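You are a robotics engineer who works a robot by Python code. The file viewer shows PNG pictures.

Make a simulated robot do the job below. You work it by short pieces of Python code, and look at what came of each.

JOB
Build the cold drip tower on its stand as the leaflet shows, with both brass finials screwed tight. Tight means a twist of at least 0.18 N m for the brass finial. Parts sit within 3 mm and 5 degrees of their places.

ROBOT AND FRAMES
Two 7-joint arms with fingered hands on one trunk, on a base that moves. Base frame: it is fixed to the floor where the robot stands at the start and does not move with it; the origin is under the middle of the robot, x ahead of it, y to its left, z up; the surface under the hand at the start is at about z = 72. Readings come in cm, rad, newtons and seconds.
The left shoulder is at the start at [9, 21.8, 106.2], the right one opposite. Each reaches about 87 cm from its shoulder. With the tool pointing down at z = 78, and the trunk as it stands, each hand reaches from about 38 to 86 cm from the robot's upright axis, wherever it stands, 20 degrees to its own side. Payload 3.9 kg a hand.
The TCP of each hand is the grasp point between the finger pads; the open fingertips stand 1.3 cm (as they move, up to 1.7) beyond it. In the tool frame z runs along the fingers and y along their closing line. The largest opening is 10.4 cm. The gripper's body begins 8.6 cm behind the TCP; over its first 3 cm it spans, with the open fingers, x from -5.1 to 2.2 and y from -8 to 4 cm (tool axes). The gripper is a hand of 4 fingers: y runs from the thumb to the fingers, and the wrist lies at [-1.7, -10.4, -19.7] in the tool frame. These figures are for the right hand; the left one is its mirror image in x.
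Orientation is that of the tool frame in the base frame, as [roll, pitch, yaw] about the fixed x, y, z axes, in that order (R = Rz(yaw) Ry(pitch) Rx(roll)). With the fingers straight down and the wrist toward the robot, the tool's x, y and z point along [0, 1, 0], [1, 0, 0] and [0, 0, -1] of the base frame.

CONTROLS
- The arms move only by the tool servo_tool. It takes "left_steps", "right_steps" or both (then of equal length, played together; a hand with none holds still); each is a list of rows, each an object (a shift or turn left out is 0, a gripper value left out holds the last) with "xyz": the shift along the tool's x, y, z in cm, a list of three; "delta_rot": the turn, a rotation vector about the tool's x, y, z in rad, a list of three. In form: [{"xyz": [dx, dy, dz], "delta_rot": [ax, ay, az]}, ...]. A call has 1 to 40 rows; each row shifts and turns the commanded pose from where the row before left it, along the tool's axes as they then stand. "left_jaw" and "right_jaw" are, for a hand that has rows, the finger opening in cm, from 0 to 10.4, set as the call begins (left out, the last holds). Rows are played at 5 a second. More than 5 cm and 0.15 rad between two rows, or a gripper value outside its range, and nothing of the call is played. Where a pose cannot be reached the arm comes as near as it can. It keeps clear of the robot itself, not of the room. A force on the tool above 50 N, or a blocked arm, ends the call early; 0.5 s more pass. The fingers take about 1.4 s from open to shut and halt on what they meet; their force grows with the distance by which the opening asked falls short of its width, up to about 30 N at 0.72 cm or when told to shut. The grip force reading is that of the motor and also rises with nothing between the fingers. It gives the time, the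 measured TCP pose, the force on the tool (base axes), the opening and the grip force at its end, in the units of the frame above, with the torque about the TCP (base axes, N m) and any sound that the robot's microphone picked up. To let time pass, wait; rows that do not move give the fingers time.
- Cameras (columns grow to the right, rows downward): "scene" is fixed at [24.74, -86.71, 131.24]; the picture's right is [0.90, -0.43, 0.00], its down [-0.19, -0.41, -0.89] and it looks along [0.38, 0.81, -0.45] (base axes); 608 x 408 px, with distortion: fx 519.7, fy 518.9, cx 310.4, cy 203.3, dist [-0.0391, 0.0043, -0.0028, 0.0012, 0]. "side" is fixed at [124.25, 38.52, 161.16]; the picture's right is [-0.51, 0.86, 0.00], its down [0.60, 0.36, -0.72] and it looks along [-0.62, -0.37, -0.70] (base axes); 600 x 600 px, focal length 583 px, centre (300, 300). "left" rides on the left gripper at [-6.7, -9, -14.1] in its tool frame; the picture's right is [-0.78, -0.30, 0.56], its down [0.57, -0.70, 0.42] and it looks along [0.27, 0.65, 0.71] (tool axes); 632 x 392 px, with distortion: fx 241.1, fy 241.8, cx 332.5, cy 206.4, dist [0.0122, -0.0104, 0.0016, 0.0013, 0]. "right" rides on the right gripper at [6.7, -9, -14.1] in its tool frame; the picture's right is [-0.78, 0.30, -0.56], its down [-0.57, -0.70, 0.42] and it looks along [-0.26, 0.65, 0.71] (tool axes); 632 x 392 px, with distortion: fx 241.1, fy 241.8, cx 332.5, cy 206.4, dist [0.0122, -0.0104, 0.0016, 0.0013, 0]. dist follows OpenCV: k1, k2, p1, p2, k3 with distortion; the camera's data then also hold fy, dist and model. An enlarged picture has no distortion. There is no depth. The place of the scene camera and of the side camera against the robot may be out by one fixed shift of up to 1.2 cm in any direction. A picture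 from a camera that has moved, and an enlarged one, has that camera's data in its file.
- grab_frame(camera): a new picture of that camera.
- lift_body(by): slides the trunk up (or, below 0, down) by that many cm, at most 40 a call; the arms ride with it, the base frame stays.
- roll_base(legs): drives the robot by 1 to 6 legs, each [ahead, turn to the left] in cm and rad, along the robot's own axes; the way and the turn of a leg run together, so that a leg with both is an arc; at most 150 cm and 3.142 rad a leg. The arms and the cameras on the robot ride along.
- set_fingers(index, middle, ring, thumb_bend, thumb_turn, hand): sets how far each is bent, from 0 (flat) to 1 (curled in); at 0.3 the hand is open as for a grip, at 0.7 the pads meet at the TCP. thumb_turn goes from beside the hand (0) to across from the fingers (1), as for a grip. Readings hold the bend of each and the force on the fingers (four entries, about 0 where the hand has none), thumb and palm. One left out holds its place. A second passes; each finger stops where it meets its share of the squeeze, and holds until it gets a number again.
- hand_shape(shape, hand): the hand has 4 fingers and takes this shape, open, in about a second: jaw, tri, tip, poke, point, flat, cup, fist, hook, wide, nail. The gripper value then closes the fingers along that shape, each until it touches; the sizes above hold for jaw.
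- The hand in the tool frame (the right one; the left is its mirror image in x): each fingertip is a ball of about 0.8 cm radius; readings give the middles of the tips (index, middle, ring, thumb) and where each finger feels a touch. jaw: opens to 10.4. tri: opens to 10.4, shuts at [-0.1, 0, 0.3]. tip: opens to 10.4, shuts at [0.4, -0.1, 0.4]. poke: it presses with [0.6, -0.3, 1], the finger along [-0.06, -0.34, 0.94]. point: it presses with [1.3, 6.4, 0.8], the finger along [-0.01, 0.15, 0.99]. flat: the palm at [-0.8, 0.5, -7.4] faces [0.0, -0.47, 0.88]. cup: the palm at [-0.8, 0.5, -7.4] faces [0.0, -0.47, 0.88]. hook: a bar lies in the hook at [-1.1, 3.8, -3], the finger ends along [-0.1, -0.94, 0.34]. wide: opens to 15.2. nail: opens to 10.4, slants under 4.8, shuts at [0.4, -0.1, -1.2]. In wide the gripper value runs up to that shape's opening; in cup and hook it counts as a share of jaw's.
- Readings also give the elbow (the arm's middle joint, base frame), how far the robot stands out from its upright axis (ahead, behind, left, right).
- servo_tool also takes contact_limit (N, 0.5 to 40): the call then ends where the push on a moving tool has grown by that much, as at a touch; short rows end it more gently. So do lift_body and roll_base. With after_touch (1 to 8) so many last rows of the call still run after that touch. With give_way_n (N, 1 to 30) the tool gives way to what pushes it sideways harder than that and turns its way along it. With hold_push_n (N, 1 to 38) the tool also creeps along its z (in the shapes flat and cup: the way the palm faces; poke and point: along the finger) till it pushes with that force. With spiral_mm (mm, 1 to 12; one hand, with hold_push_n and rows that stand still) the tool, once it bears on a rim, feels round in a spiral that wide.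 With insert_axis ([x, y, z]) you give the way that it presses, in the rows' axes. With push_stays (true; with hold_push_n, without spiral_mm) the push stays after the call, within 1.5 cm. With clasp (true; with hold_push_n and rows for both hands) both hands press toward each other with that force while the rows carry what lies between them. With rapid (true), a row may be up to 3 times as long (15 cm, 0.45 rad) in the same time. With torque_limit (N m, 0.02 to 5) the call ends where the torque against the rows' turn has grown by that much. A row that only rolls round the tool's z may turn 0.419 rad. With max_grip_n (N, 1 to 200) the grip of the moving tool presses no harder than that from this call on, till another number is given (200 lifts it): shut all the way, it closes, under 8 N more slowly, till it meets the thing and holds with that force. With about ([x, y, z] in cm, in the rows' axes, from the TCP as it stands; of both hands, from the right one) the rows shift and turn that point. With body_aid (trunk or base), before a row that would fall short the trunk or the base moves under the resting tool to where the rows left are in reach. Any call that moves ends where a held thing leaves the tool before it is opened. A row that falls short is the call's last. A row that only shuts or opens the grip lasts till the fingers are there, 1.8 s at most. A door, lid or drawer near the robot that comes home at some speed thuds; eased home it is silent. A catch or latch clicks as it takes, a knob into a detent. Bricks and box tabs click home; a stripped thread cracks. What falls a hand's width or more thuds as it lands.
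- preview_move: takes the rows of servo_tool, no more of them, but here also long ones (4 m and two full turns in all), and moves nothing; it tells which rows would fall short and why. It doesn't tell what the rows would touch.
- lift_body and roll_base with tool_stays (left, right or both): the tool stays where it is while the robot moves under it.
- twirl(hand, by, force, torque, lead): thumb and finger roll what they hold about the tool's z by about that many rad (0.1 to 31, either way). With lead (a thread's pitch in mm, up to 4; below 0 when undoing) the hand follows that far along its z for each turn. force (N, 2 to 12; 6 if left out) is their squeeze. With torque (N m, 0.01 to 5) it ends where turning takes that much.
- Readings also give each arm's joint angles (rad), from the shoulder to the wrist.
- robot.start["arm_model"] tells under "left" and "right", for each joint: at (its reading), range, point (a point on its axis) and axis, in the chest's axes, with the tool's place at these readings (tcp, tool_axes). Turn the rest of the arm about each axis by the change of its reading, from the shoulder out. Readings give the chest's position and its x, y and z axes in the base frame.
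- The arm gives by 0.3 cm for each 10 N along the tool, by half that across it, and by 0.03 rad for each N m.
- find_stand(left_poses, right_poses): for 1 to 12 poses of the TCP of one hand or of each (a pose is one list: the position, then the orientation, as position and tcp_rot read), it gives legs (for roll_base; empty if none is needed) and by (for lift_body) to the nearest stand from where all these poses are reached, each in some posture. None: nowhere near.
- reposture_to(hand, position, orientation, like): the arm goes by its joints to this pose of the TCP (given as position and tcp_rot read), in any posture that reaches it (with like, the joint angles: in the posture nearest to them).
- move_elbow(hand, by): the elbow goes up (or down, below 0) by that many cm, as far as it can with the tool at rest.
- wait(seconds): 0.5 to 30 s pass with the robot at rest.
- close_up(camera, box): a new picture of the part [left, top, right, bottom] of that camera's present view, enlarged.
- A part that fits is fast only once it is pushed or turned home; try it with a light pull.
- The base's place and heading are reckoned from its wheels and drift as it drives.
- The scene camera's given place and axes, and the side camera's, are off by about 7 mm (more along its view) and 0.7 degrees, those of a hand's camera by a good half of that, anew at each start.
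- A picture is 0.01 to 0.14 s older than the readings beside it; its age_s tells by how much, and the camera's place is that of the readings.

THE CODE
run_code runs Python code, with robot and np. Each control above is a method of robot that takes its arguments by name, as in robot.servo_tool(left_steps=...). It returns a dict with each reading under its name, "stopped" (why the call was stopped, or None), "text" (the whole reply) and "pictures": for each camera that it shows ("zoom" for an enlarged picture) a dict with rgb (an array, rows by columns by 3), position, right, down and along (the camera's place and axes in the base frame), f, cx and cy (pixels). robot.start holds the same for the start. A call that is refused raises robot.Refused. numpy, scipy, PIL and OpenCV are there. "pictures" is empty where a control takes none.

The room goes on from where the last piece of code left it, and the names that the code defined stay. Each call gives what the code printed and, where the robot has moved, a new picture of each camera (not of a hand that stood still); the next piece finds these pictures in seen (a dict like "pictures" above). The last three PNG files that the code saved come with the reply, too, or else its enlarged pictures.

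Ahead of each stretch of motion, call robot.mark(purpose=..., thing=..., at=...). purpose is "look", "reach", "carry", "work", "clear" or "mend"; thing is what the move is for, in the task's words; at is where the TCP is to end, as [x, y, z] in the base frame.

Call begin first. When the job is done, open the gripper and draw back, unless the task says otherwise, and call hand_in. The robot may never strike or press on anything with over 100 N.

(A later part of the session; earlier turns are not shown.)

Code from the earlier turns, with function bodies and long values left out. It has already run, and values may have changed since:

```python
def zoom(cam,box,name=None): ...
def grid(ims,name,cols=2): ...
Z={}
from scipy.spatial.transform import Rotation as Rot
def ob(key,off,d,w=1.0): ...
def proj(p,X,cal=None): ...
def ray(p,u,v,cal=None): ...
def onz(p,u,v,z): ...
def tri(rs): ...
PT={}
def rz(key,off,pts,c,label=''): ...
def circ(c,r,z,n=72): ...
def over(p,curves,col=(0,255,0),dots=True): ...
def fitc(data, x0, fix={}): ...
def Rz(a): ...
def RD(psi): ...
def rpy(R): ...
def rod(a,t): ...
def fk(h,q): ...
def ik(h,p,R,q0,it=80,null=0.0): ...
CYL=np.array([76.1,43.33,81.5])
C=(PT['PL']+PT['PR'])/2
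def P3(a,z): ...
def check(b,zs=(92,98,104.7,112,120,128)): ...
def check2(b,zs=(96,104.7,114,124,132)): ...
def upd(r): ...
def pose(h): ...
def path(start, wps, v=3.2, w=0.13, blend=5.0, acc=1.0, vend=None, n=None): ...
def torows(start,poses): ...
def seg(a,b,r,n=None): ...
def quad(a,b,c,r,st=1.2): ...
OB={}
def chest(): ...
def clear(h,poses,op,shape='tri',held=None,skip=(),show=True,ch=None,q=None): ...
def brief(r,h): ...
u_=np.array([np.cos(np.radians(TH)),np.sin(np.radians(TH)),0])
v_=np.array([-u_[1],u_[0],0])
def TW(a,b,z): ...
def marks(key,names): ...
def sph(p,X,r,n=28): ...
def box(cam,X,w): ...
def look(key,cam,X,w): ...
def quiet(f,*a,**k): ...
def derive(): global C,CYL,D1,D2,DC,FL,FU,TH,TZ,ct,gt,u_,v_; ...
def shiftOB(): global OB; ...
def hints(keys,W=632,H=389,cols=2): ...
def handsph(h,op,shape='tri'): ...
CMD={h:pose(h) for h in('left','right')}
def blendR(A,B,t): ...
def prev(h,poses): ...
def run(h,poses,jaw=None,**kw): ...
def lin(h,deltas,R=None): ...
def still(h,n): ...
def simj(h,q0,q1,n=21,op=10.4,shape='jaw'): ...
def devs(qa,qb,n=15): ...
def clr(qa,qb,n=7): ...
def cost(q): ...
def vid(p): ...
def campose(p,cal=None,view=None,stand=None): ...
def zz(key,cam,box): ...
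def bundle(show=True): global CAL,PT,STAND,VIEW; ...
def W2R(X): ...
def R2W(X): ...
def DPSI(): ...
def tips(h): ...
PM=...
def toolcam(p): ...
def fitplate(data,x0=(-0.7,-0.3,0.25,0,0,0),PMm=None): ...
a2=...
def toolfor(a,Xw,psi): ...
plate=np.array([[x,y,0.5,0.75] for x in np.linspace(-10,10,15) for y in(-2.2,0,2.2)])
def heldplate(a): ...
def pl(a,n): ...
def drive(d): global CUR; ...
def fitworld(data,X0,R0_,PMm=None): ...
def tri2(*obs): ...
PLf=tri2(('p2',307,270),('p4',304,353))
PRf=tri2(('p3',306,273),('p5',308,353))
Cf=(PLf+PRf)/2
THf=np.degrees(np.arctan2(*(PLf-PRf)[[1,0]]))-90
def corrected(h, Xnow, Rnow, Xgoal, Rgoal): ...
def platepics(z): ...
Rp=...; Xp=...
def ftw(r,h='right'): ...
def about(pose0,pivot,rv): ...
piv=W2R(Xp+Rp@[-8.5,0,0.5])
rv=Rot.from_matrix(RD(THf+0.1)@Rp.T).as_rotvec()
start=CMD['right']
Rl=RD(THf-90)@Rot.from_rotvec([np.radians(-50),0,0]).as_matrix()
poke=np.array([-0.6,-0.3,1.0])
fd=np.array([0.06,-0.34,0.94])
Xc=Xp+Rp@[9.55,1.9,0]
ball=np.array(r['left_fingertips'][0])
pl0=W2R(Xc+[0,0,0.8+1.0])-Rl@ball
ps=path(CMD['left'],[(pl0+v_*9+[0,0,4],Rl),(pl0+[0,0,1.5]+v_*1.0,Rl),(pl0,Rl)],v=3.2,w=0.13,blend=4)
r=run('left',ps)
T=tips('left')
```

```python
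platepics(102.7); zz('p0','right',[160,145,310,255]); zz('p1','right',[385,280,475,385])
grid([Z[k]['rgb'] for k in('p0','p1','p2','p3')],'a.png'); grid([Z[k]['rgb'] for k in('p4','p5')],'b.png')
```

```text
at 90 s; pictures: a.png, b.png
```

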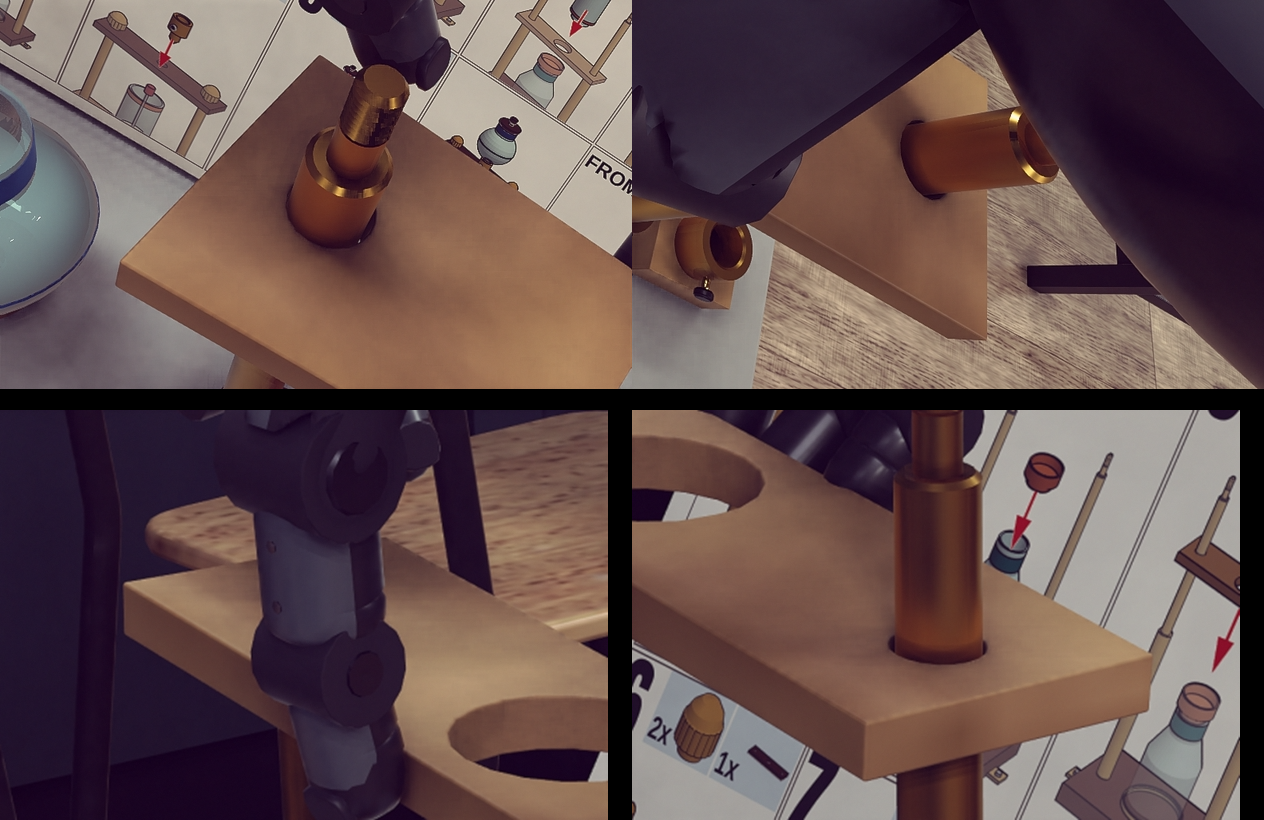

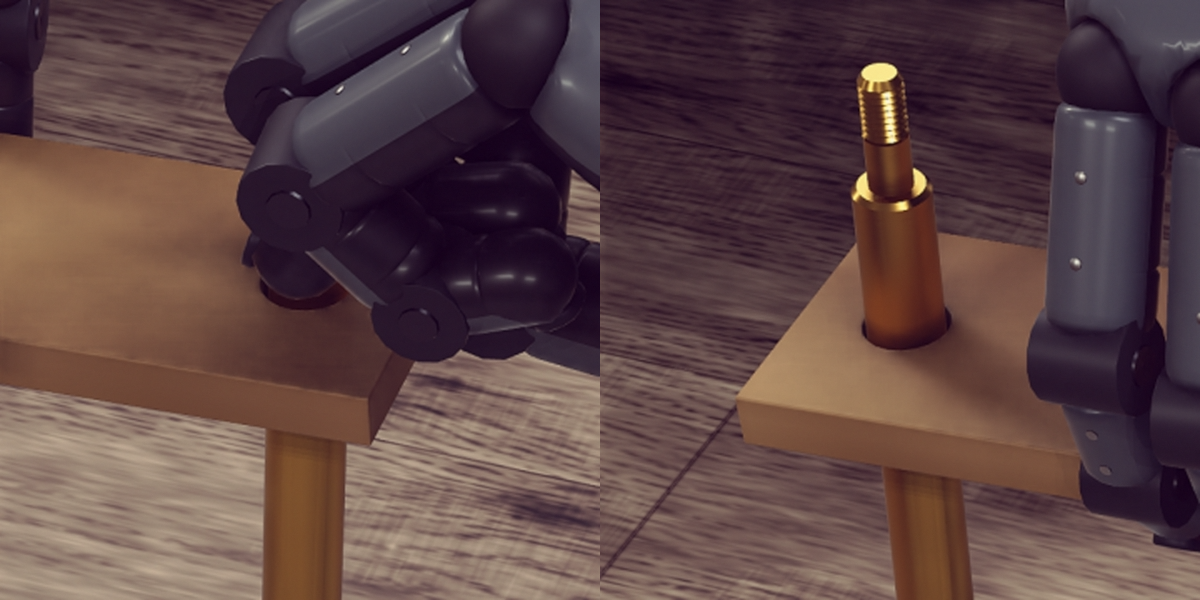

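```python
Xp,Rp=fitworld([('p2',(0,410),dict(nr=(123,585),nrb=(125,636))),('p3',(632,410),dict(fr=(865,724),frb=(863,780),fl=(1152,656),flb=(1148,710))),
 ('p4',(0,0),dict(nl=(369,398),nlb=(370,444))),('p5',(600,0),dict(fl=(738,397),flb=(744,443)))],P3(C,103),RD(THf))
print(np.degrees(Rot.from_matrix(RD(THf).T@Rp).as_rotvec()),'holes',Xp+Rp@PM['H1'],Xp+Rp@PM['H2'],PLf,PRf)
p,R=pose('right'); print('in tool from fixed cams',R.T@(W2R(Xp)-p),np.degrees(Rot.from_matrix(R.T@Rp).as_rotvec()))
a7=fitplate([('p0',(0,0),dict(H1=(331,208),nl=(320,55),nr=(121,262),nrb=(116,284))),('p1',(632,0),dict(fr=(986,339),frb=(948,337),fl=(988,79),H2=(924,159)))],x0=a2)
print(CMD['right'][0],p)
```

```text
centre [ 56.24   -7.866 102.747] rot from goal deg [ 2.866  2.041 -0.397] rms 1.82
[1.431 3.214 0.397] holes [ 54.617   0.464 103.223] [ 57.863 -16.196 102.271] [ 54.547   0.451 107.3  ] [ 57.923 -16.202 107.338]
in tool from fixed cams [-1.499 -0.252 -0.27 ] [ 0.976 -1.883  0.478]
centre [-1.396 -0.177 -0.11 ] rot deg [ 0.647 -2.05   0.692] rms 0.95
[ 56.19   -6.556 102.532] [ 56.22  -6.43 102.61]
at 90 s; pictures: none, as the robot has not moved
```

```python
def run2(L,Rr,**kw):
    r=upd(robot.servo_tool(left_steps=torows(CMD['left'],L),right_steps=torows(CMD['right'],Rr),**kw))
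    for h,ps in(('left',L),('right',Rr)):
        brief(r,h); ftw(r,h); pm,Rm=pose(h); pe,Re=ps[-1]
        CMD[h]=(pm,blendR(Re,Rm,0.3)) if r['stopped'] else (0.7*pe+0.3*pm,blendR(Re,Rm,0.2))
    return r
pa,Ra=corrected('right',Xp,Rp,P3(Cf,102.25)+[-0.02,0,0],blendR(Rp,RD(THf),0.95))
T=tips('left'); goal=P3(Cf,102.25+0.85+0.2)+u_*1.9+v_*9.55; print(T[0],goal)
Rr=path(CMD['right'],[(pa,Ra)],n=8)
L=path(CMD['left'],[(CMD['left'][0]+goal-T[0],None)],n=8)
r=run2(L+[L[-1]]*2,Rr+[Rr[-1]]*2,contact_limit=6)
platepics(102.2); zz('p0','right',[160,145,310,255]); zz('p1','right',[385,280,475,385])
grid([Z[k]['rgb'] for k in('p0','p1','p2','p3')],'a.png'); grid([Z[k]['rgb'] for k in('p4','p5')],'b.png')
```

```text
[ 56.813   1.478 105.383] [ 56.236   1.862 103.3  ]
t 91.7 stop: None | p [ 56.81   2.26 103.57] psi -78.20 z-axis [ 0.157 -0.749 -0.644] F [0.6, 0.6, -0.6] T [0.0, 0.0, -0.02] open 0.0 grip 0.0 [0.0, 0.1, 0.1, 0.0, 0.1, 0.0]
   tips [[-0.68, -0.02, 0.33], [1.12, -0.33, -4.65], [3.01, -0.7, -5.4], [-0.67, -0.32, -4.08]] q [0.651, 0.674, -0.133, 1.943, 1.84, -0.998, -0.557] chest [0.18, 0.19, 104.76]
    {'left_mean force': [-0.24, 0.01, 0.07], 'right_mean force': [-1.29, -0.23, -0.2], 'right_touch': [[1.03, 2.53, 0.35], [-1.07, 2.58, 0.4], [-3.17, 2.63, 0.06], [0.04, -2.98, 0.27]], "left joints allow a turn about the tool's z of": [2.793, -2.967], "right joints allow a turn about the tool's z of": [2.618, -2.618]}
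F(u,v,z) [-0.23  0.06  0.07] T(u,v,z) [ 0.    0.   -0.02]
t 91.7 stop: None | p [ 56.23  -6.51 102.03] psi 12.01 z-axis [ 0.008  0.039 -0.999] F [-1.5, 0.2, 0.2] T [0.02, 0.01, -0.01] open 4.31 grip 27.4 [15.1, 8.4, 3.8, 0.1, 28.7, 0.0]
   tips [[1.0, 3.13, 0.42], [-1.14, 3.15, 0.4], [-3.19, 3.12, 0.01], [-0.01, -3.53, 0.27]] q [1.635, 1.206, -1.196, 2.124, 1.347, -1.288, 1.155] chest [0.18, 0.19, 104.76]
    {'left_mean force': [-0.24, 0.01, 0.07], 'right_mean force': [-1.29, -0.23, -0.2], 'right_touch': [[1.03, 2.53, 0.35], [-1.07, 2.58, 0.4], [-3.17, 2.63, 0.06], [0.04, -2.98, 0.27]], "left joints allow a turn about the tool's z of": [2.793, -2.967], "right joints allow a turn about the tool's z of": [2.618, -2.618]}
F(u,v,z) [-1.31  0.03 -0.2 ] T(u,v,z) [ 0.022  0.006 -0.01 ]
at 92 s; pictures: scene, right, left, side, a.png, b.png
```

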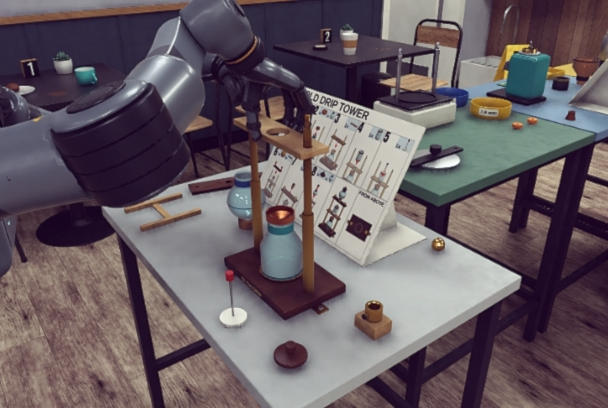

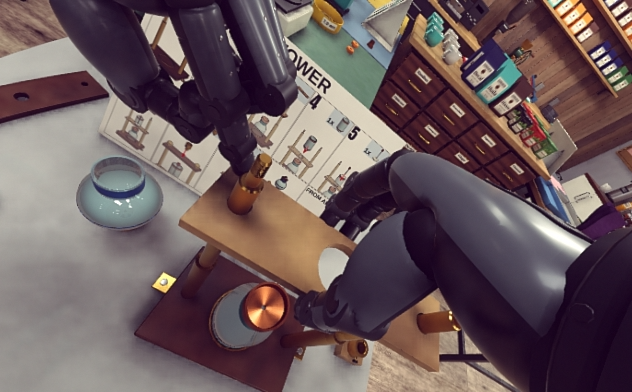

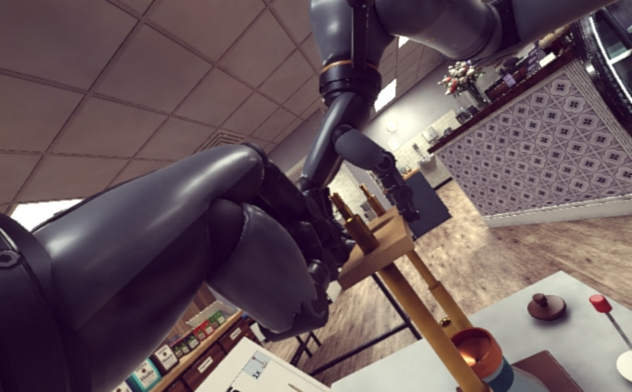

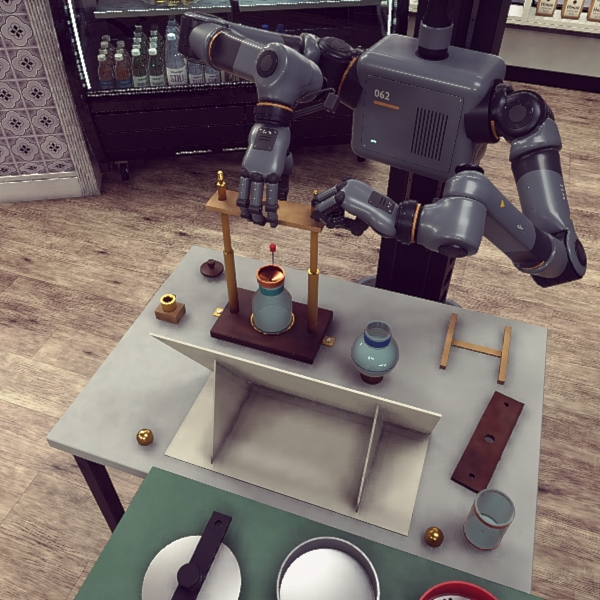

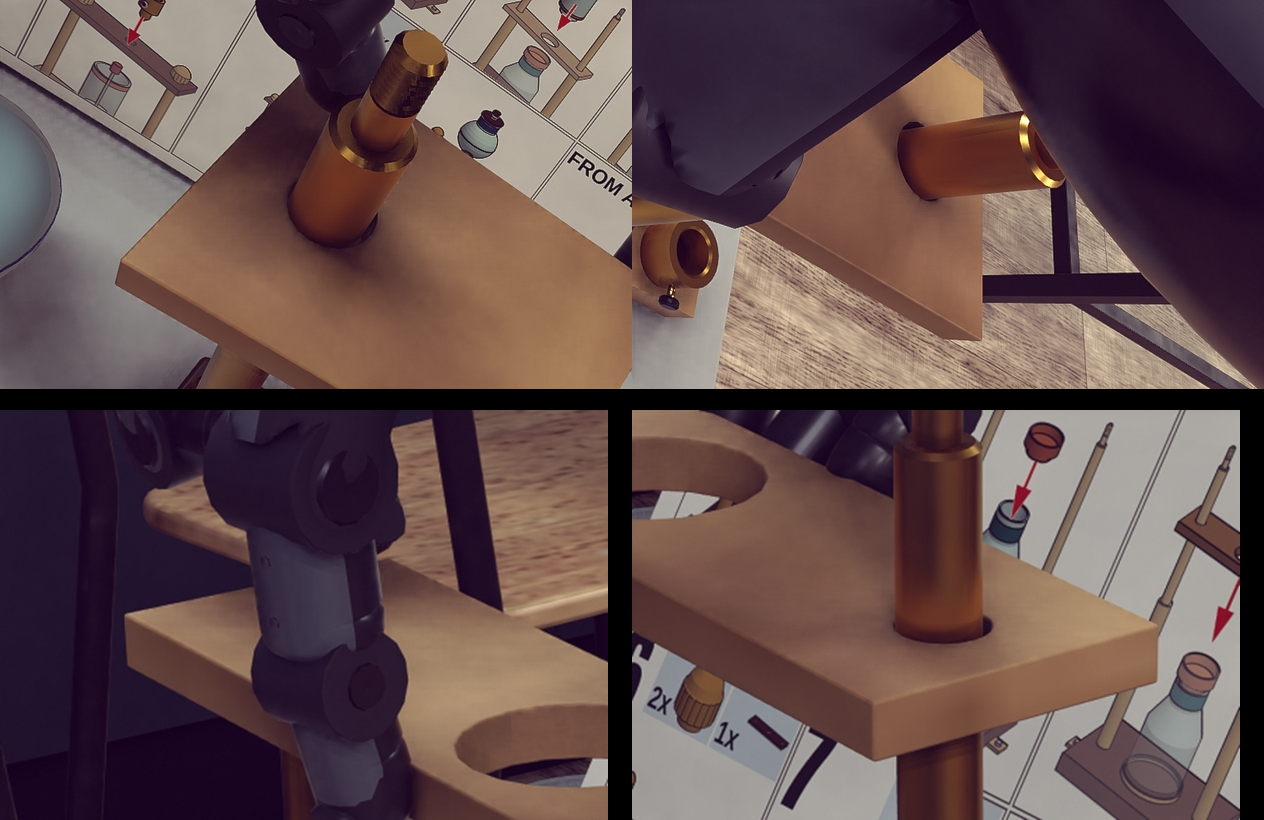

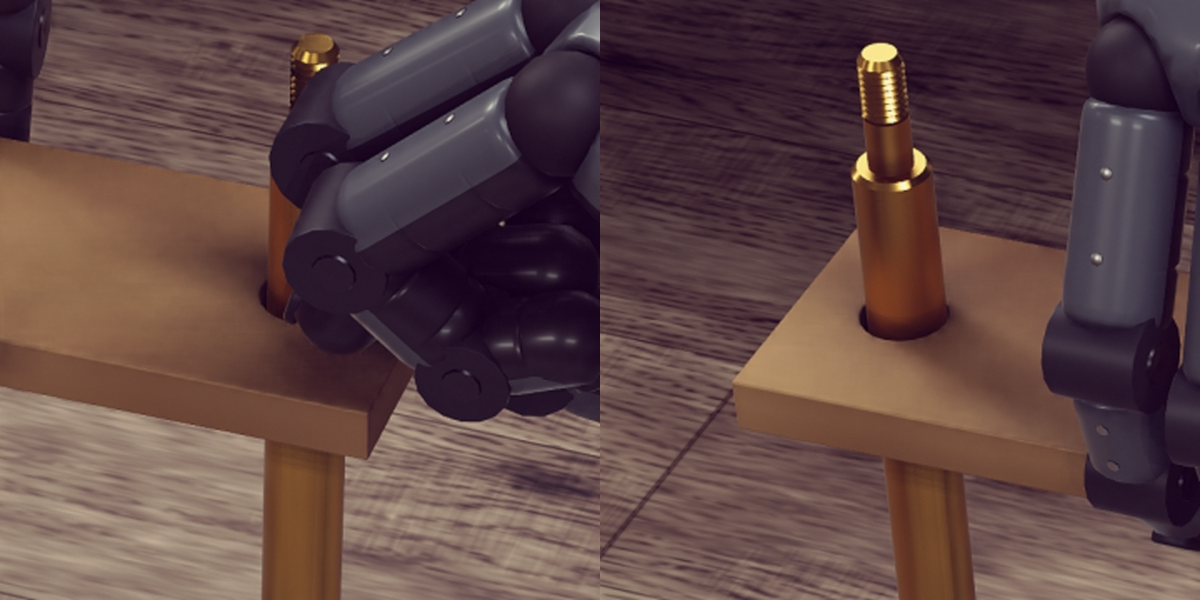

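```python
robot.mark(purpose='carry',thing='light wooden shelf',at=P3(CMD['right'][0],90.6).tolist())
d0=-0.13*u_+0.05*v_
dz=[0,-0.15,-0.3]+[-0.45]*11+[-0.3,0,0]
Rr=lin('right',[d0]+[[0,0,z] for z in dz[1:]]); L=lin('left',[[0,0,z] for z in dz])
r=run2(L,Rr,contact_limit=3); print(r['left_elbow'],r['right_elbow'])
z=pose('right')[0][2]
platepics(z); zz('p0','right',[160,145,310,255]); zz('p1','right',[385,280,475,385])
grid([Z[k]['rgb'] for k in('p0','p1','p2','p3')],'a.png'); grid([Z[k]['rgb'] for k in('p4','p5')],'b.png')
```

```text
t 96.4 stop: stopped in row 17 (right hand): the force on the tool changed by as much as was asked; the commanded pose now lies on the row's line, as far along as the tool got | p [56.73  2.11 97.92] psi -78.07 z-axis [ 0.157 -0.749 -0.644] F [-0.2, -0.7, -0.3] T [0.01, -0.01, 0.02] open 0.0 grip 0.0 [0.1, 0.0, 0.0, 0.1, 0.0, 0.0]
   tips [[-0.68, -0.02, 0.33], [1.12, -0.33, -4.65], [3.01, -0.7, -5.4], [-0.67, -0.32, -4.08]] q [0.543, 0.635, -0.154, 1.944, 1.833, -0.988, -0.677] chest [0.4, 0.09, 104.8]
    {'left_mean force': [-0.14, -0.05, 0.11], 'right_mean force': [1.35, 0.14, 0.14], 'right_touch': [[0.99, 2.58, 0.37], [-1.13, 2.63, 0.41], [-3.26, 2.62, -0.11], [-0.04, -2.91, 0.37]], "left joints allow a turn about the tool's z of": [2.793, -3.142], "right joints allow a turn about the tool's z of": [2.618, -3.665], 'stopped in row 17 (right hand)': "the force on the tool changed by as much as was asked; the commanded pose now lies on the row's line, as far along as the tool got"}
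F(u,v,z) [-0.15 -0.02  0.11] T(u,v,z) [ 0.008 -0.012  0.02 ]
t 96.4 stop: stopped in row 17 (right hand): the force on the tool changed by as much as was asked; the commanded pose now lies on the row's line, as far along as the tool got | p [56.04 -6.5  96.3 ] psi 12.01 z-axis [ 0.008  0.039 -0.999] F [2.5, 0.8, -0.2] T [0.05, 0.01, 0.07] open 4.31 grip 28.5 [15.4, 9.6, 4.7, 0.0, 27.1, 0.0]
   tips [[1.0, 3.13, 0.42], [-1.14, 3.15, 0.4], [-3.17, 3.18, 0.01], [-0.01, -3.53, 0.27]] q [1.531, 1.208, -1.251, 2.19, 1.199, -1.222, 1.223] chest [0.4, 0.09, 104.8]
    {'left_mean force': [-0.14, -0.05, 0.11], 'right_mean force': [1.35, 0.14, 0.14], 'right_touch': [[0.99, 2.58, 0.37], [-1.13, 2.63, 0.41], [-3.26, 2.62, -0.11], [-0.04, -2.91, 0.37]], "left joints allow a turn about the tool's z of": [2.793, -3.142], "right joints allow a turn about the tool's z of": [2.618, -3.665], 'stopped in row 17 (right hand)': "the force on the tool changed by as much as was asked; the commanded pose now lies on the row's line, as far along as the tool got"}
F(u,v,z) [ 1.35 -0.13  0.14] T(u,v,z) [0.051 0.    0.07 ]
[25.55, 37.2, 86.81] [29.11, -42.04, 112.83]
at 96 s; pictures: scene, right, left, side, a.png, b.png
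```

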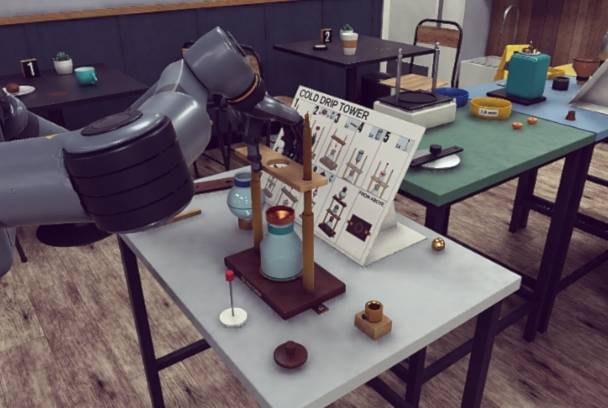

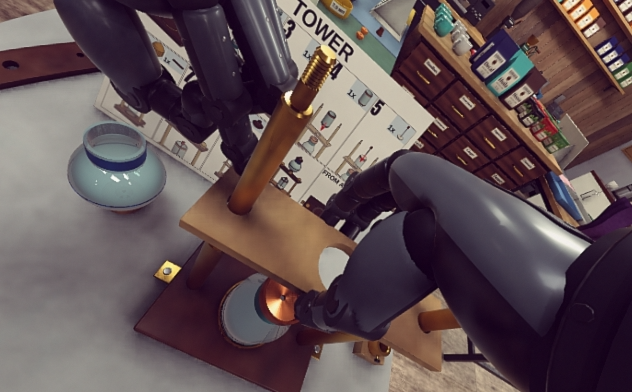

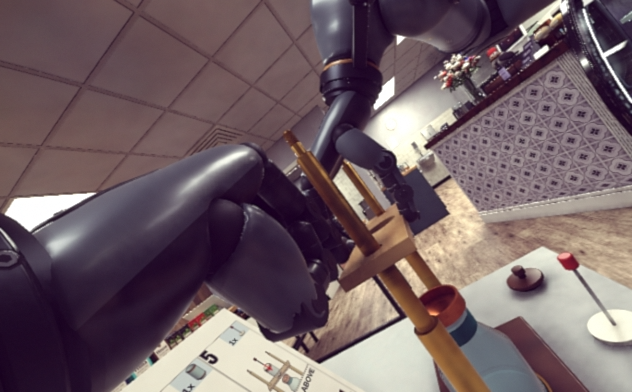

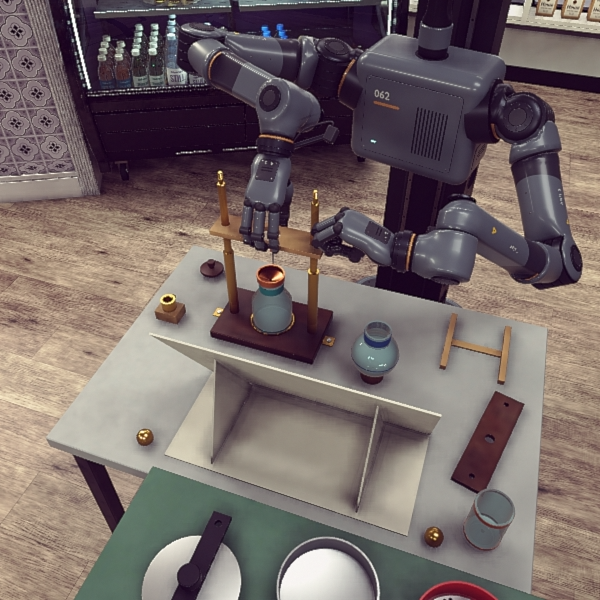

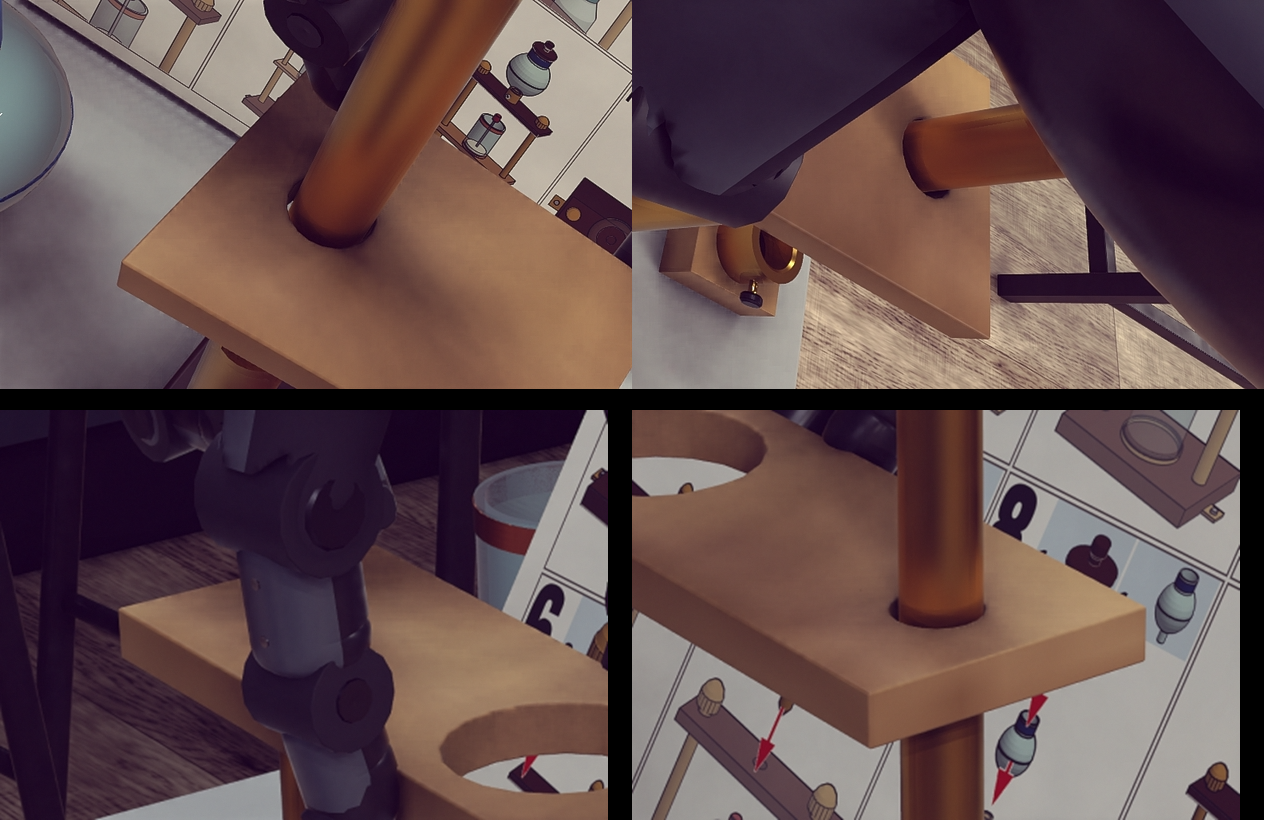

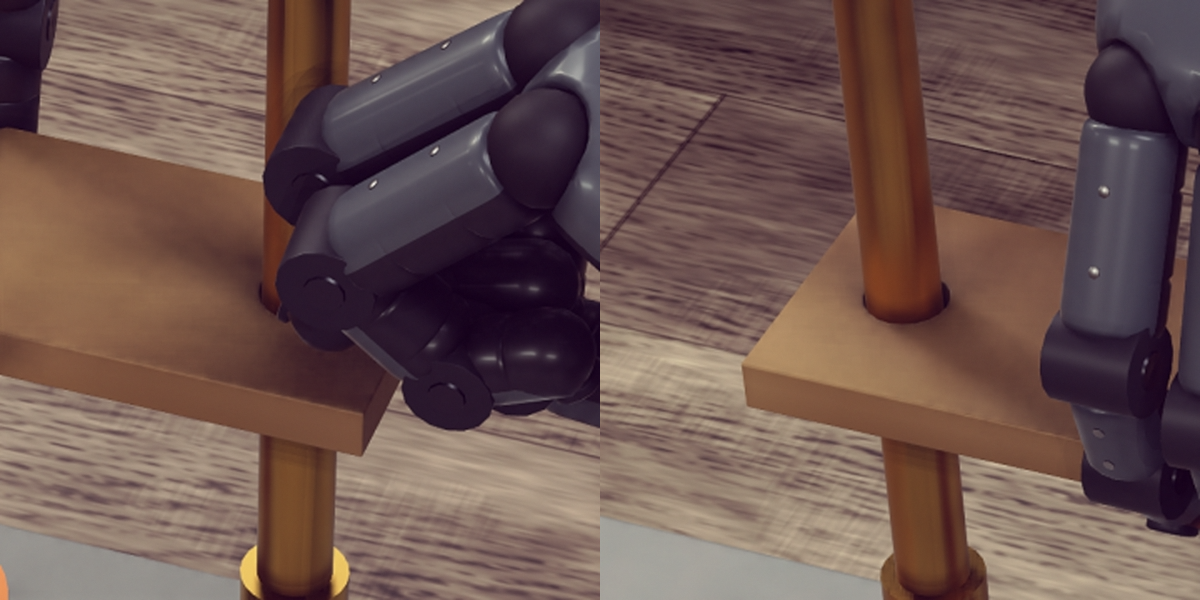

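```python
d0=0.11*u_
dz=[0,-0.15,-0.3]+[-0.45]*10+[-0.25]+[-0.15]*6
Rr=lin('right',[d0]+[[0,0,z] for z in dz[1:]]); L=lin('left',[d0*0.5]+[[0,0,z] for z in dz[1:]])
r=run2(L,Rr,contact_limit=4.5); print(r['left_elbow'],r['right_elbow'])
platepics(90.5)
grid([Z[k]['rgb'] for k in('p2','p3')],'a.png'); grid([Z[k]['rgb'] for k in('p4','p5')],'b.png')
```

```text
t 100.7 stop: stopped in row 19 (right hand): the force on the tool changed by as much as was asked; the commanded pose now lies on the row's line, as far along as the tool got | p [56.76  2.16 92.56] psi -78.19 z-axis [ 0.155 -0.749 -0.644] F [0.6, -0.2, 0.0] T [0.01, 0.0, 0.01] open 0.0 grip 0.0 [0.0, 0.0, 0.0, 0.0, 0.0, 0.0]
   tips [[-0.68, -0.02, 0.33], [1.12, -0.33, -4.65], [3.01, -0.7, -5.4], [-0.67, -0.32, -4.08]] q [0.459, 0.588, -0.178, 1.904, 1.836, -0.993, -0.812] chest [0.36, 0.11, 104.67]
    {'right_touch': [[1.05, 2.52, 0.36], [-1.12, 2.64, 0.46], [-3.2, 2.63, -0.16], [-0.02, -3.01, 0.28]], "left joints allow a turn about the tool's z of": [2.618, -3.142], "right joints allow a turn about the tool's z of": [2.618, -3.84], 'stopped in row 19 (right hand)': "the force on the tool changed by as much as was asked; the commanded pose now lies on the row's line, as far along as the tool got"}
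F(u,v,z) [ 0.55 -0.31  0.  ] T(u,v,z) [ 0.01  -0.002  0.01 ]
t 100.7 stop: stopped in row 19 (right hand): the force on the tool changed by as much as was asked; the commanded pose now lies on the row's line, as far along as the tool got | p [56.24 -6.46 90.8 ] psi 11.90 z-axis [ 0.008  0.039 -0.999] F [-0.7, 0.9, 0.6] T [0.05, 0.03, 0.02] open 4.31 grip 28.5 [15.5, 9.2, 3.8, 0.0, 28.1, 0.1]
   tips [[1.0, 3.13, 0.42], [-1.14, 3.15, 0.4], [-3.15, 3.13, -0.1], [-0.01, -3.53, 0.27]] q [1.428, 1.182, -1.311, 2.204, 1.042, -1.166, 1.278] chest [0.36, 0.11, 104.67]
    {'right_touch': [[1.05, 2.52, 0.36], [-1.12, 2.64, 0.46], [-3.2, 2.63, -0.16], [-0.02, -3.01, 0.28]], "left joints allow a turn about the tool's z of": [2.618, -3.142], "right joints allow a turn about the tool's z of": [2.618, -3.84], 'stopped in row 19 (right hand)': "the force on the tool changed by as much as was asked; the commanded pose now lies on the row's line, as far along as the tool got"}
F(u,v,z) [-0.51  1.02  0.6 ] T(u,v,z) [0.055 0.02  0.02 ]
[23.48, 36.66, 84.76] [29.65, -41.87, 110.38]
at 101 s; pictures: scene, right, left, side, a.png, b.png
```

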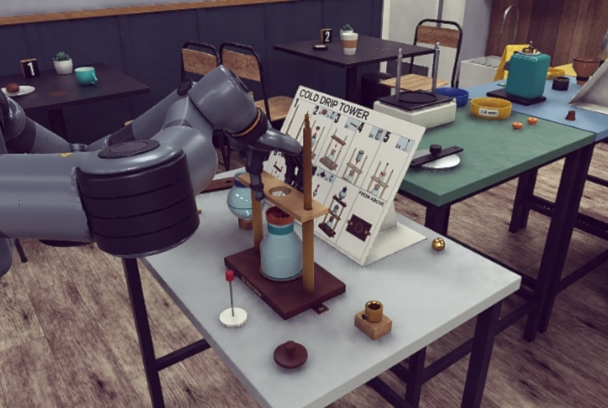

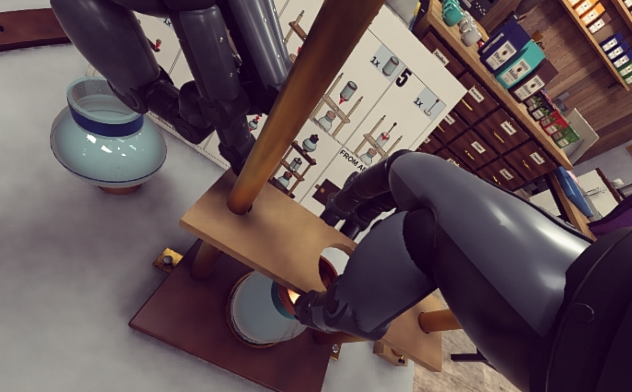

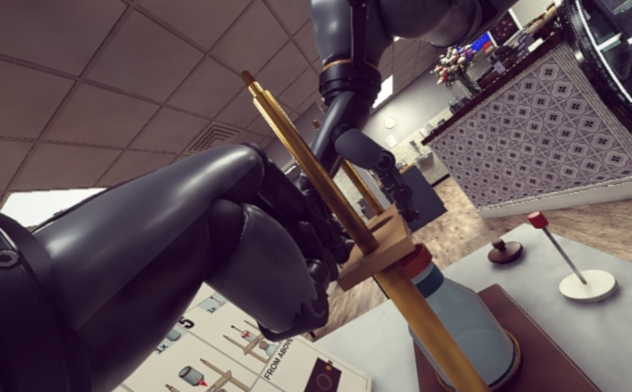

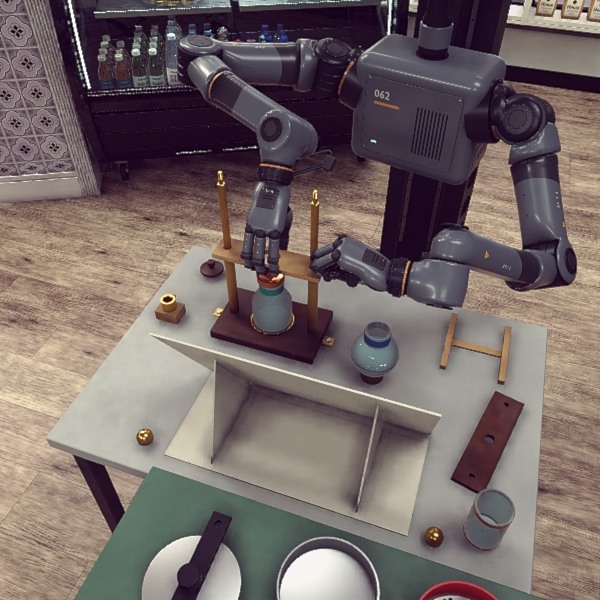

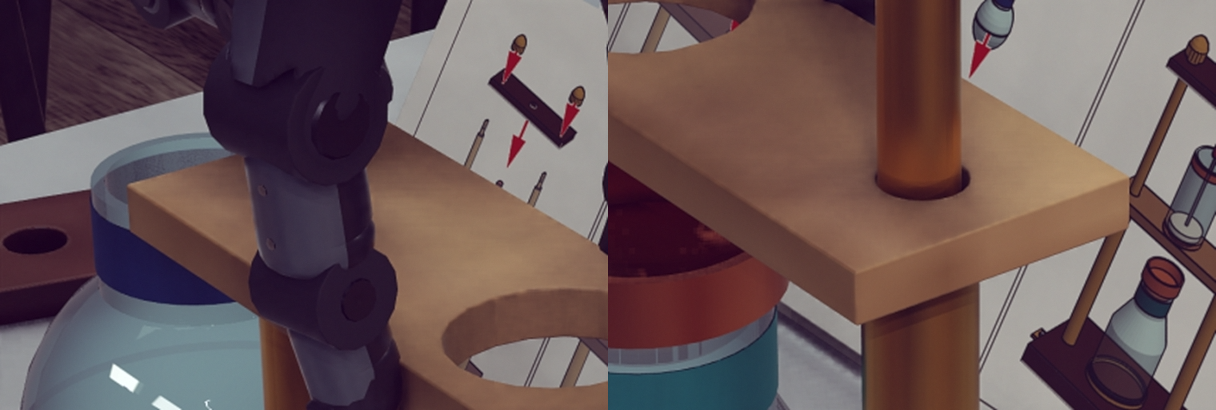

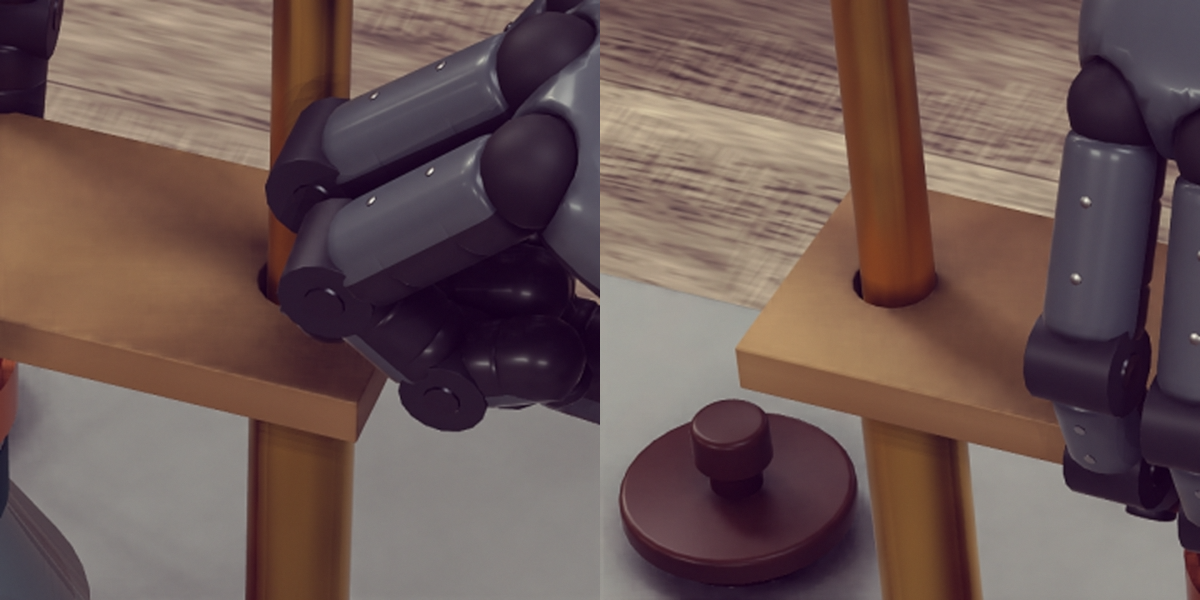

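```python
Xp,Rp=fitworld([('p2',(0,0),dict(nr=(128,186),nrb=(131,235))),('p3',(608,0),dict(fr=(856,274),frb=(858,325),fl=(1130,177),flb=(1128,225))),
 ('p4',(0,0),dict(nl=(356,403),nlb=(355,442))),('p5',(600,0),dict(fl=(736,349),flb=(741,386)))],P3(C,91),RD(THf))
print('holes',Xp+Rp@PM['H1'],Xp+Rp@PM['H2'])
OB['shelf']=np.c_[plate[:,:3]@RD(THf).T+P3(Cf,91),plate[:,3]]
CY=P3((CYL+PT['cy'])/2,81.35); print(CY)
pl=CMD['left'][0]; pr=CMD['right'][0]
L=path(CMD['left'],[(pl+[0,0,2.5]+v_*2,None),([60,22,100],blendR(CMD['left'][1],RD(-30),0.55)),([71,42,96],RD(-22)),(W2R(P3(CY,89)),RD(-20)),(W2R(P3(CY,85)),None)],v=3.5,w=0.13,blend=5)
Rr=path(CMD['right'],[(pr+[0,0,5],None),(TW(-12,0,97),RD(25)),([45,-25,93],RD(70))],blend=3.5,n=len(L),v=3.0)
clear('left',L,8.0,skip=('cyl',)); clear('right',Rr,7.6,shape='jaw')
print(robot.preview_move(left_steps=torows(CMD['left'],L),right_steps=torows(CMD['right'],Rr))['text'].split('\n')[0])
fkp=W2R(P3(PT['fk'],81.6))
for psi in(60,75,90):
    ps=Rr+path(Rr[-1],[(fkp+[0,0,5],RD(psi)),(fkp,None)]); clear('right',ps[-8:],3,skip=('filter',),q=[1.0,1.3,-0.7,2.3,1.5,-1,0]); prev('right',ps)
```

```text
centre [56.29  -7.919 91.087] rot from goal deg [-0.078 -0.31  -0.257] rms 1.67
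holes [54.639  0.419 91.067] [ 57.941 -16.257  91.108]
[76.805 43.286 81.35 ]
20 rows; near: {('hand', 'PL'): (-0.6, 0), ('hand', 'shelf'): (1.5, 0), ('hand', 'leaflet'): (3.9, 13)} | joint margin 0.53 err 0.00 arm low 77 q [ 1.198  0.824 -0.596  0.583  1.339 -1.138 -0.499]
20 rows; near: {('hand', 'PR'): (3.4, 4), ('hand', 'carafe'): (3.3, 0), ('hand', 'shelf'): (0.4, 0)} | joint margin 0.00 err 3.61 arm low 99 q [ 1.022  1.9   -0.823  2.233  2.338 -1.004 -0.691]
every row is in reach
8 rows; near: {} | joint margin 0.03 err 0.00 arm low 95 q [ 0.447  1.516 -0.56   2.468  1.454 -0.859 -0.003]
preview: every row is in reach
8 rows; near: {} | joint margin 0.14 err 0.00 arm low 95 q [ 0.504  1.445 -0.544  2.37   1.701 -0.972 -0.385]
preview: every row is in reach
8 rows; near: {} | joint margin 0.24 err 0.00 arm low 94 q [ 0.564  1.348 -0.543  2.265  1.85  -1.144 -0.686]
preview: every row is in reach
at 101 s; pictures: scene, side
```

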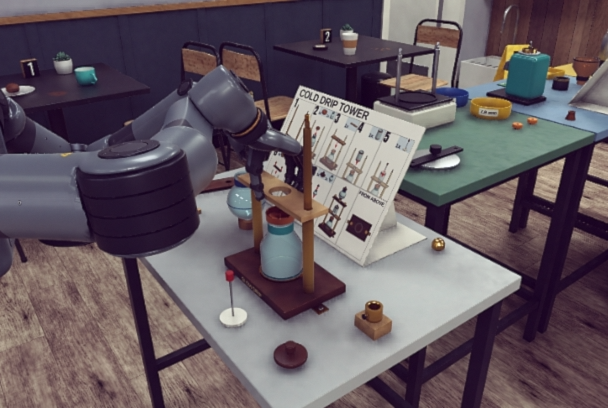

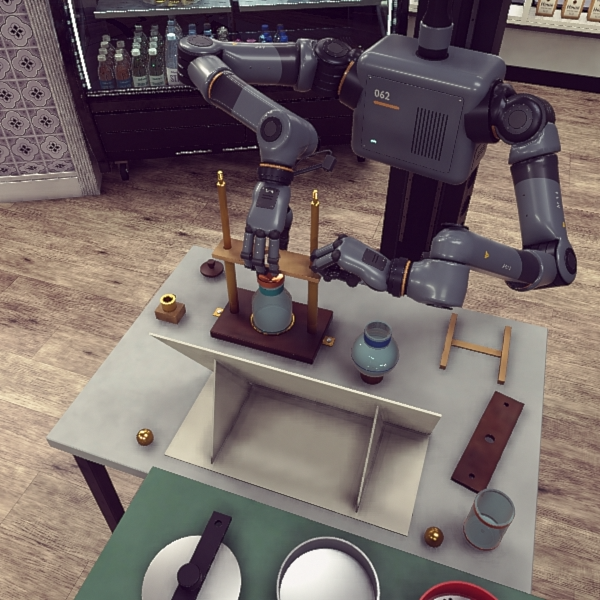

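```python
L=path(CMD['left'],[(pl+[0,0,2.5]+v_*2,None),([59,22,100],blendR(CMD['left'][1],RD(-20),0.55)),([70,43,96],RD(-8)),(W2R(P3(CY,89)),RD(0)),(W2R(P3(CY,85)),None)],v=3.5,w=0.13,blend=5)
Rr=path(CMD['right'],[(pr+[0,0,4.5],None),(TW(-7,1,95.5),RD(32)),(TW(-11.5,-2,95),RD(65)),([45,-22,92],RD(85))],blend=3.0,n=len(L),v=3.0)
clear('left',L+[(W2R(P3(CY,80)),RD(0))],8.0,skip=('cyl',)); clear('right',Rr,7.2,shape='jaw')
print(robot.preview_move(left_steps=torows(CMD['left'],L),right_steps=torows(CMD['right'],Rr))['text'].split('\n')[0]); prev('left',L+[(W2R(P3(CY,80)),RD(0))])
print(max(np.linalg.norm(x['delta_rot']) for x in torows(CMD['right'],Rr)))
```

```text
22 rows; near: {('hand', 'PL'): (-0.6, 0), ('hand', 'shelf'): (1.5, 0)} | joint margin 0.48 err 0.00 arm low 77 q [ 0.993  0.885 -0.68   0.895  1.102 -0.982  0.111]
21 rows; near: {('hand', 'PR'): (3.4, 0), ('hand', 'carafe'): (3.1, 0), ('hand', 'shelf'): (0.2, 0), ('hand', 'PL'): (2.9, 6)} | joint margin 0.09 err 0.00 arm low 99 q [ 0.984  1.724 -0.756  2.174  2.322 -1.14  -0.832]
every row is in reach
preview: every row is in reach
0.08645934571530323
at 101 s; pictures: scene, side
```

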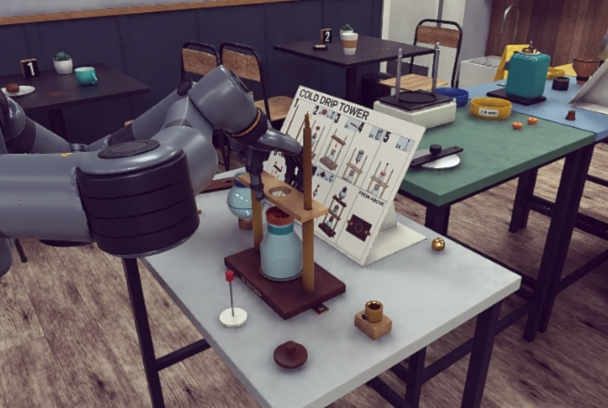

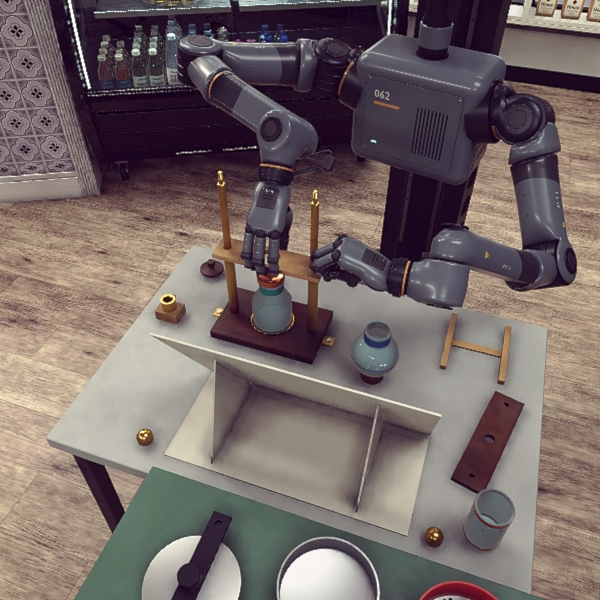

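```python
robot.mark(purpose='clear',thing='light wooden shelf',at=[45,-22,92])
r=run('right',still('right',2),jaw=7.2)
robot.mark(purpose='reach',thing='glass cylinder',at=W2R(P3(CY,80.2)).tolist())
L=path(CMD['left'],[(pl+[0,0,2.5]+v_*2,None),([59,22,100],blendR(CMD['left'][1],RD(-20),0.55)),([70,43,96],RD(-8)),(W2R(P3(CY,90)),RD(0)),(W2R(P3(CY,86)),None)],v=3.5,w=0.13,blend=5)
Rr=path(CMD['right'],[(pr+[0,0,4.5],None),(TW(-7,1,95.5),RD(32)),(TW(-11.5,-2,95),RD(65)),([45,-22,92],RD(85))],blend=3.0,n=len(L),v=3.0)
r=run2(L,Rr); print(r['left_elbow'],r['right_elbow'])
r=upd(robot.hand_shape(shape='tri',hand='left')); brief(r,'left')
T=tips('left')
ks=[look('t0','left',P3(CY,78),170),look('t1','left',PT['D2'],100),look('t3','side',P3(CY,80),100),look('t4','side',P3(C,88),130)]
grid([over(k,[sph(k,t,0.8) for t in T]+[circ(CY,2.87,81.35,36),circ(CY,2.87,73.2,36),PT['D2'][None],PT['Dc3'][None]]) for k in ks],'a.png')
```

```text
t 102.8 stop: None | p [56.29 -6.54 90.66] psi 11.78 z-axis [ 0.009  0.037 -0.999] F [0.0, 0.7, -0.1] T [0.01, 0.02, 0.0] open 7.41 grip 0.1 [0.1, 0.0, 0.1, 0.0, 0.1, 0.0]
   tips [[1.03, 4.35, 0.37], [-1.1, 4.42, 0.43], [-3.27, 4.42, 0.0], [0.05, -4.53, 0.32]] q [1.426, 1.182, -1.311, 2.204, 1.038, -1.166, 1.278] chest [0.39, 0.1, 104.67]
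    {'left_mean force': [0.03, -0.14, -0.09], 'right_mean force': [0.28, 0.38, 0.21], "right joints allow a turn about the tool's z of": [2.618, -3.84]}
t 107.5 stop: None | p [76.82 42.93 85.76] psi -0.10 z-axis [ 0.001 -0.003 -1.   ] F [0.6, -0.1, -0.6] T [-0.01, 0.0, -0.02] open 0.0 grip 0.1 [0.1, 0.0, 0.0, 0.0, 0.0, 0.0]
   tips [[-0.68, -0.02, 0.33], [1.12, -0.33, -4.65], [3.01, -0.7, -5.4], [-0.67, -0.32, -4.08]] q [1.026, 0.89, -0.559, 0.939, 1.038, -1.119, 0.103] chest [0.34, 0.19, 104.86]
    {"left joints allow a turn about the tool's z of": [0.349, -1.222], "right joints allow a turn about the tool's z of": [0.698, -2.618]}
F(u,v,z) [ 0.57 -0.22 -0.6 ] T(u,v,z) [-0.01   0.002 -0.02 ]
t 107.5 stop: None | p [ 44.95 -22.2   92.03] psi 84.81 z-axis [ 0.004  0.003 -1.   ] F [0.4, 0.2, -0.1] T [0.02, -0.01, -0.04] open 7.41 grip 0.1 [0.1, 0.0, 0.1, 0.0, 0.0, 0.1]
   tips [[1.03, 4.35, 0.37], [-1.1, 4.42, 0.43], [-3.27, 4.42, 0.0], [0.05, -4.53, 0.32]] q [1.206, 1.765, -1.005, 2.183, 2.361, -1.1, -0.873] chest [0.34, 0.19, 104.86]
    {"left joints allow a turn about the tool's z of": [0.349, -1.222], "right joints allow a turn about the tool's z of": [0.698, -2.618]}
F(u,v,z) [ 0.43  0.12 -0.1 ] T(u,v,z) [ 0.018 -0.014 -0.04 ]
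[32.03, 39.35, 100.1] [14.7, -49.14, 114.16]
t 108.4 stop: None | p [76.84 42.94 85.74] psi -0.22 z-axis [ 0.001 -0.003 -1.   ] F [-0.1, 0.1, 0.1] T [-0.01, 0.01, -0.03] open 9.3 grip 0.2 [0.0, 0.1, 0.0, 0.1, 0.0, 0.0]
   tips [[-1.26, 5.59, 0.42], [1.03, 5.46, 0.41], [3.01, -0.7, -5.4], [-0.02, -5.72, 0.12]] q [1.028, 0.89, -0.559, 0.937, 1.038, -1.119, 0.101] chest [0.35, 0.19, 104.85]
at 109 s; pictures: scene, right, left, side, a.png
```

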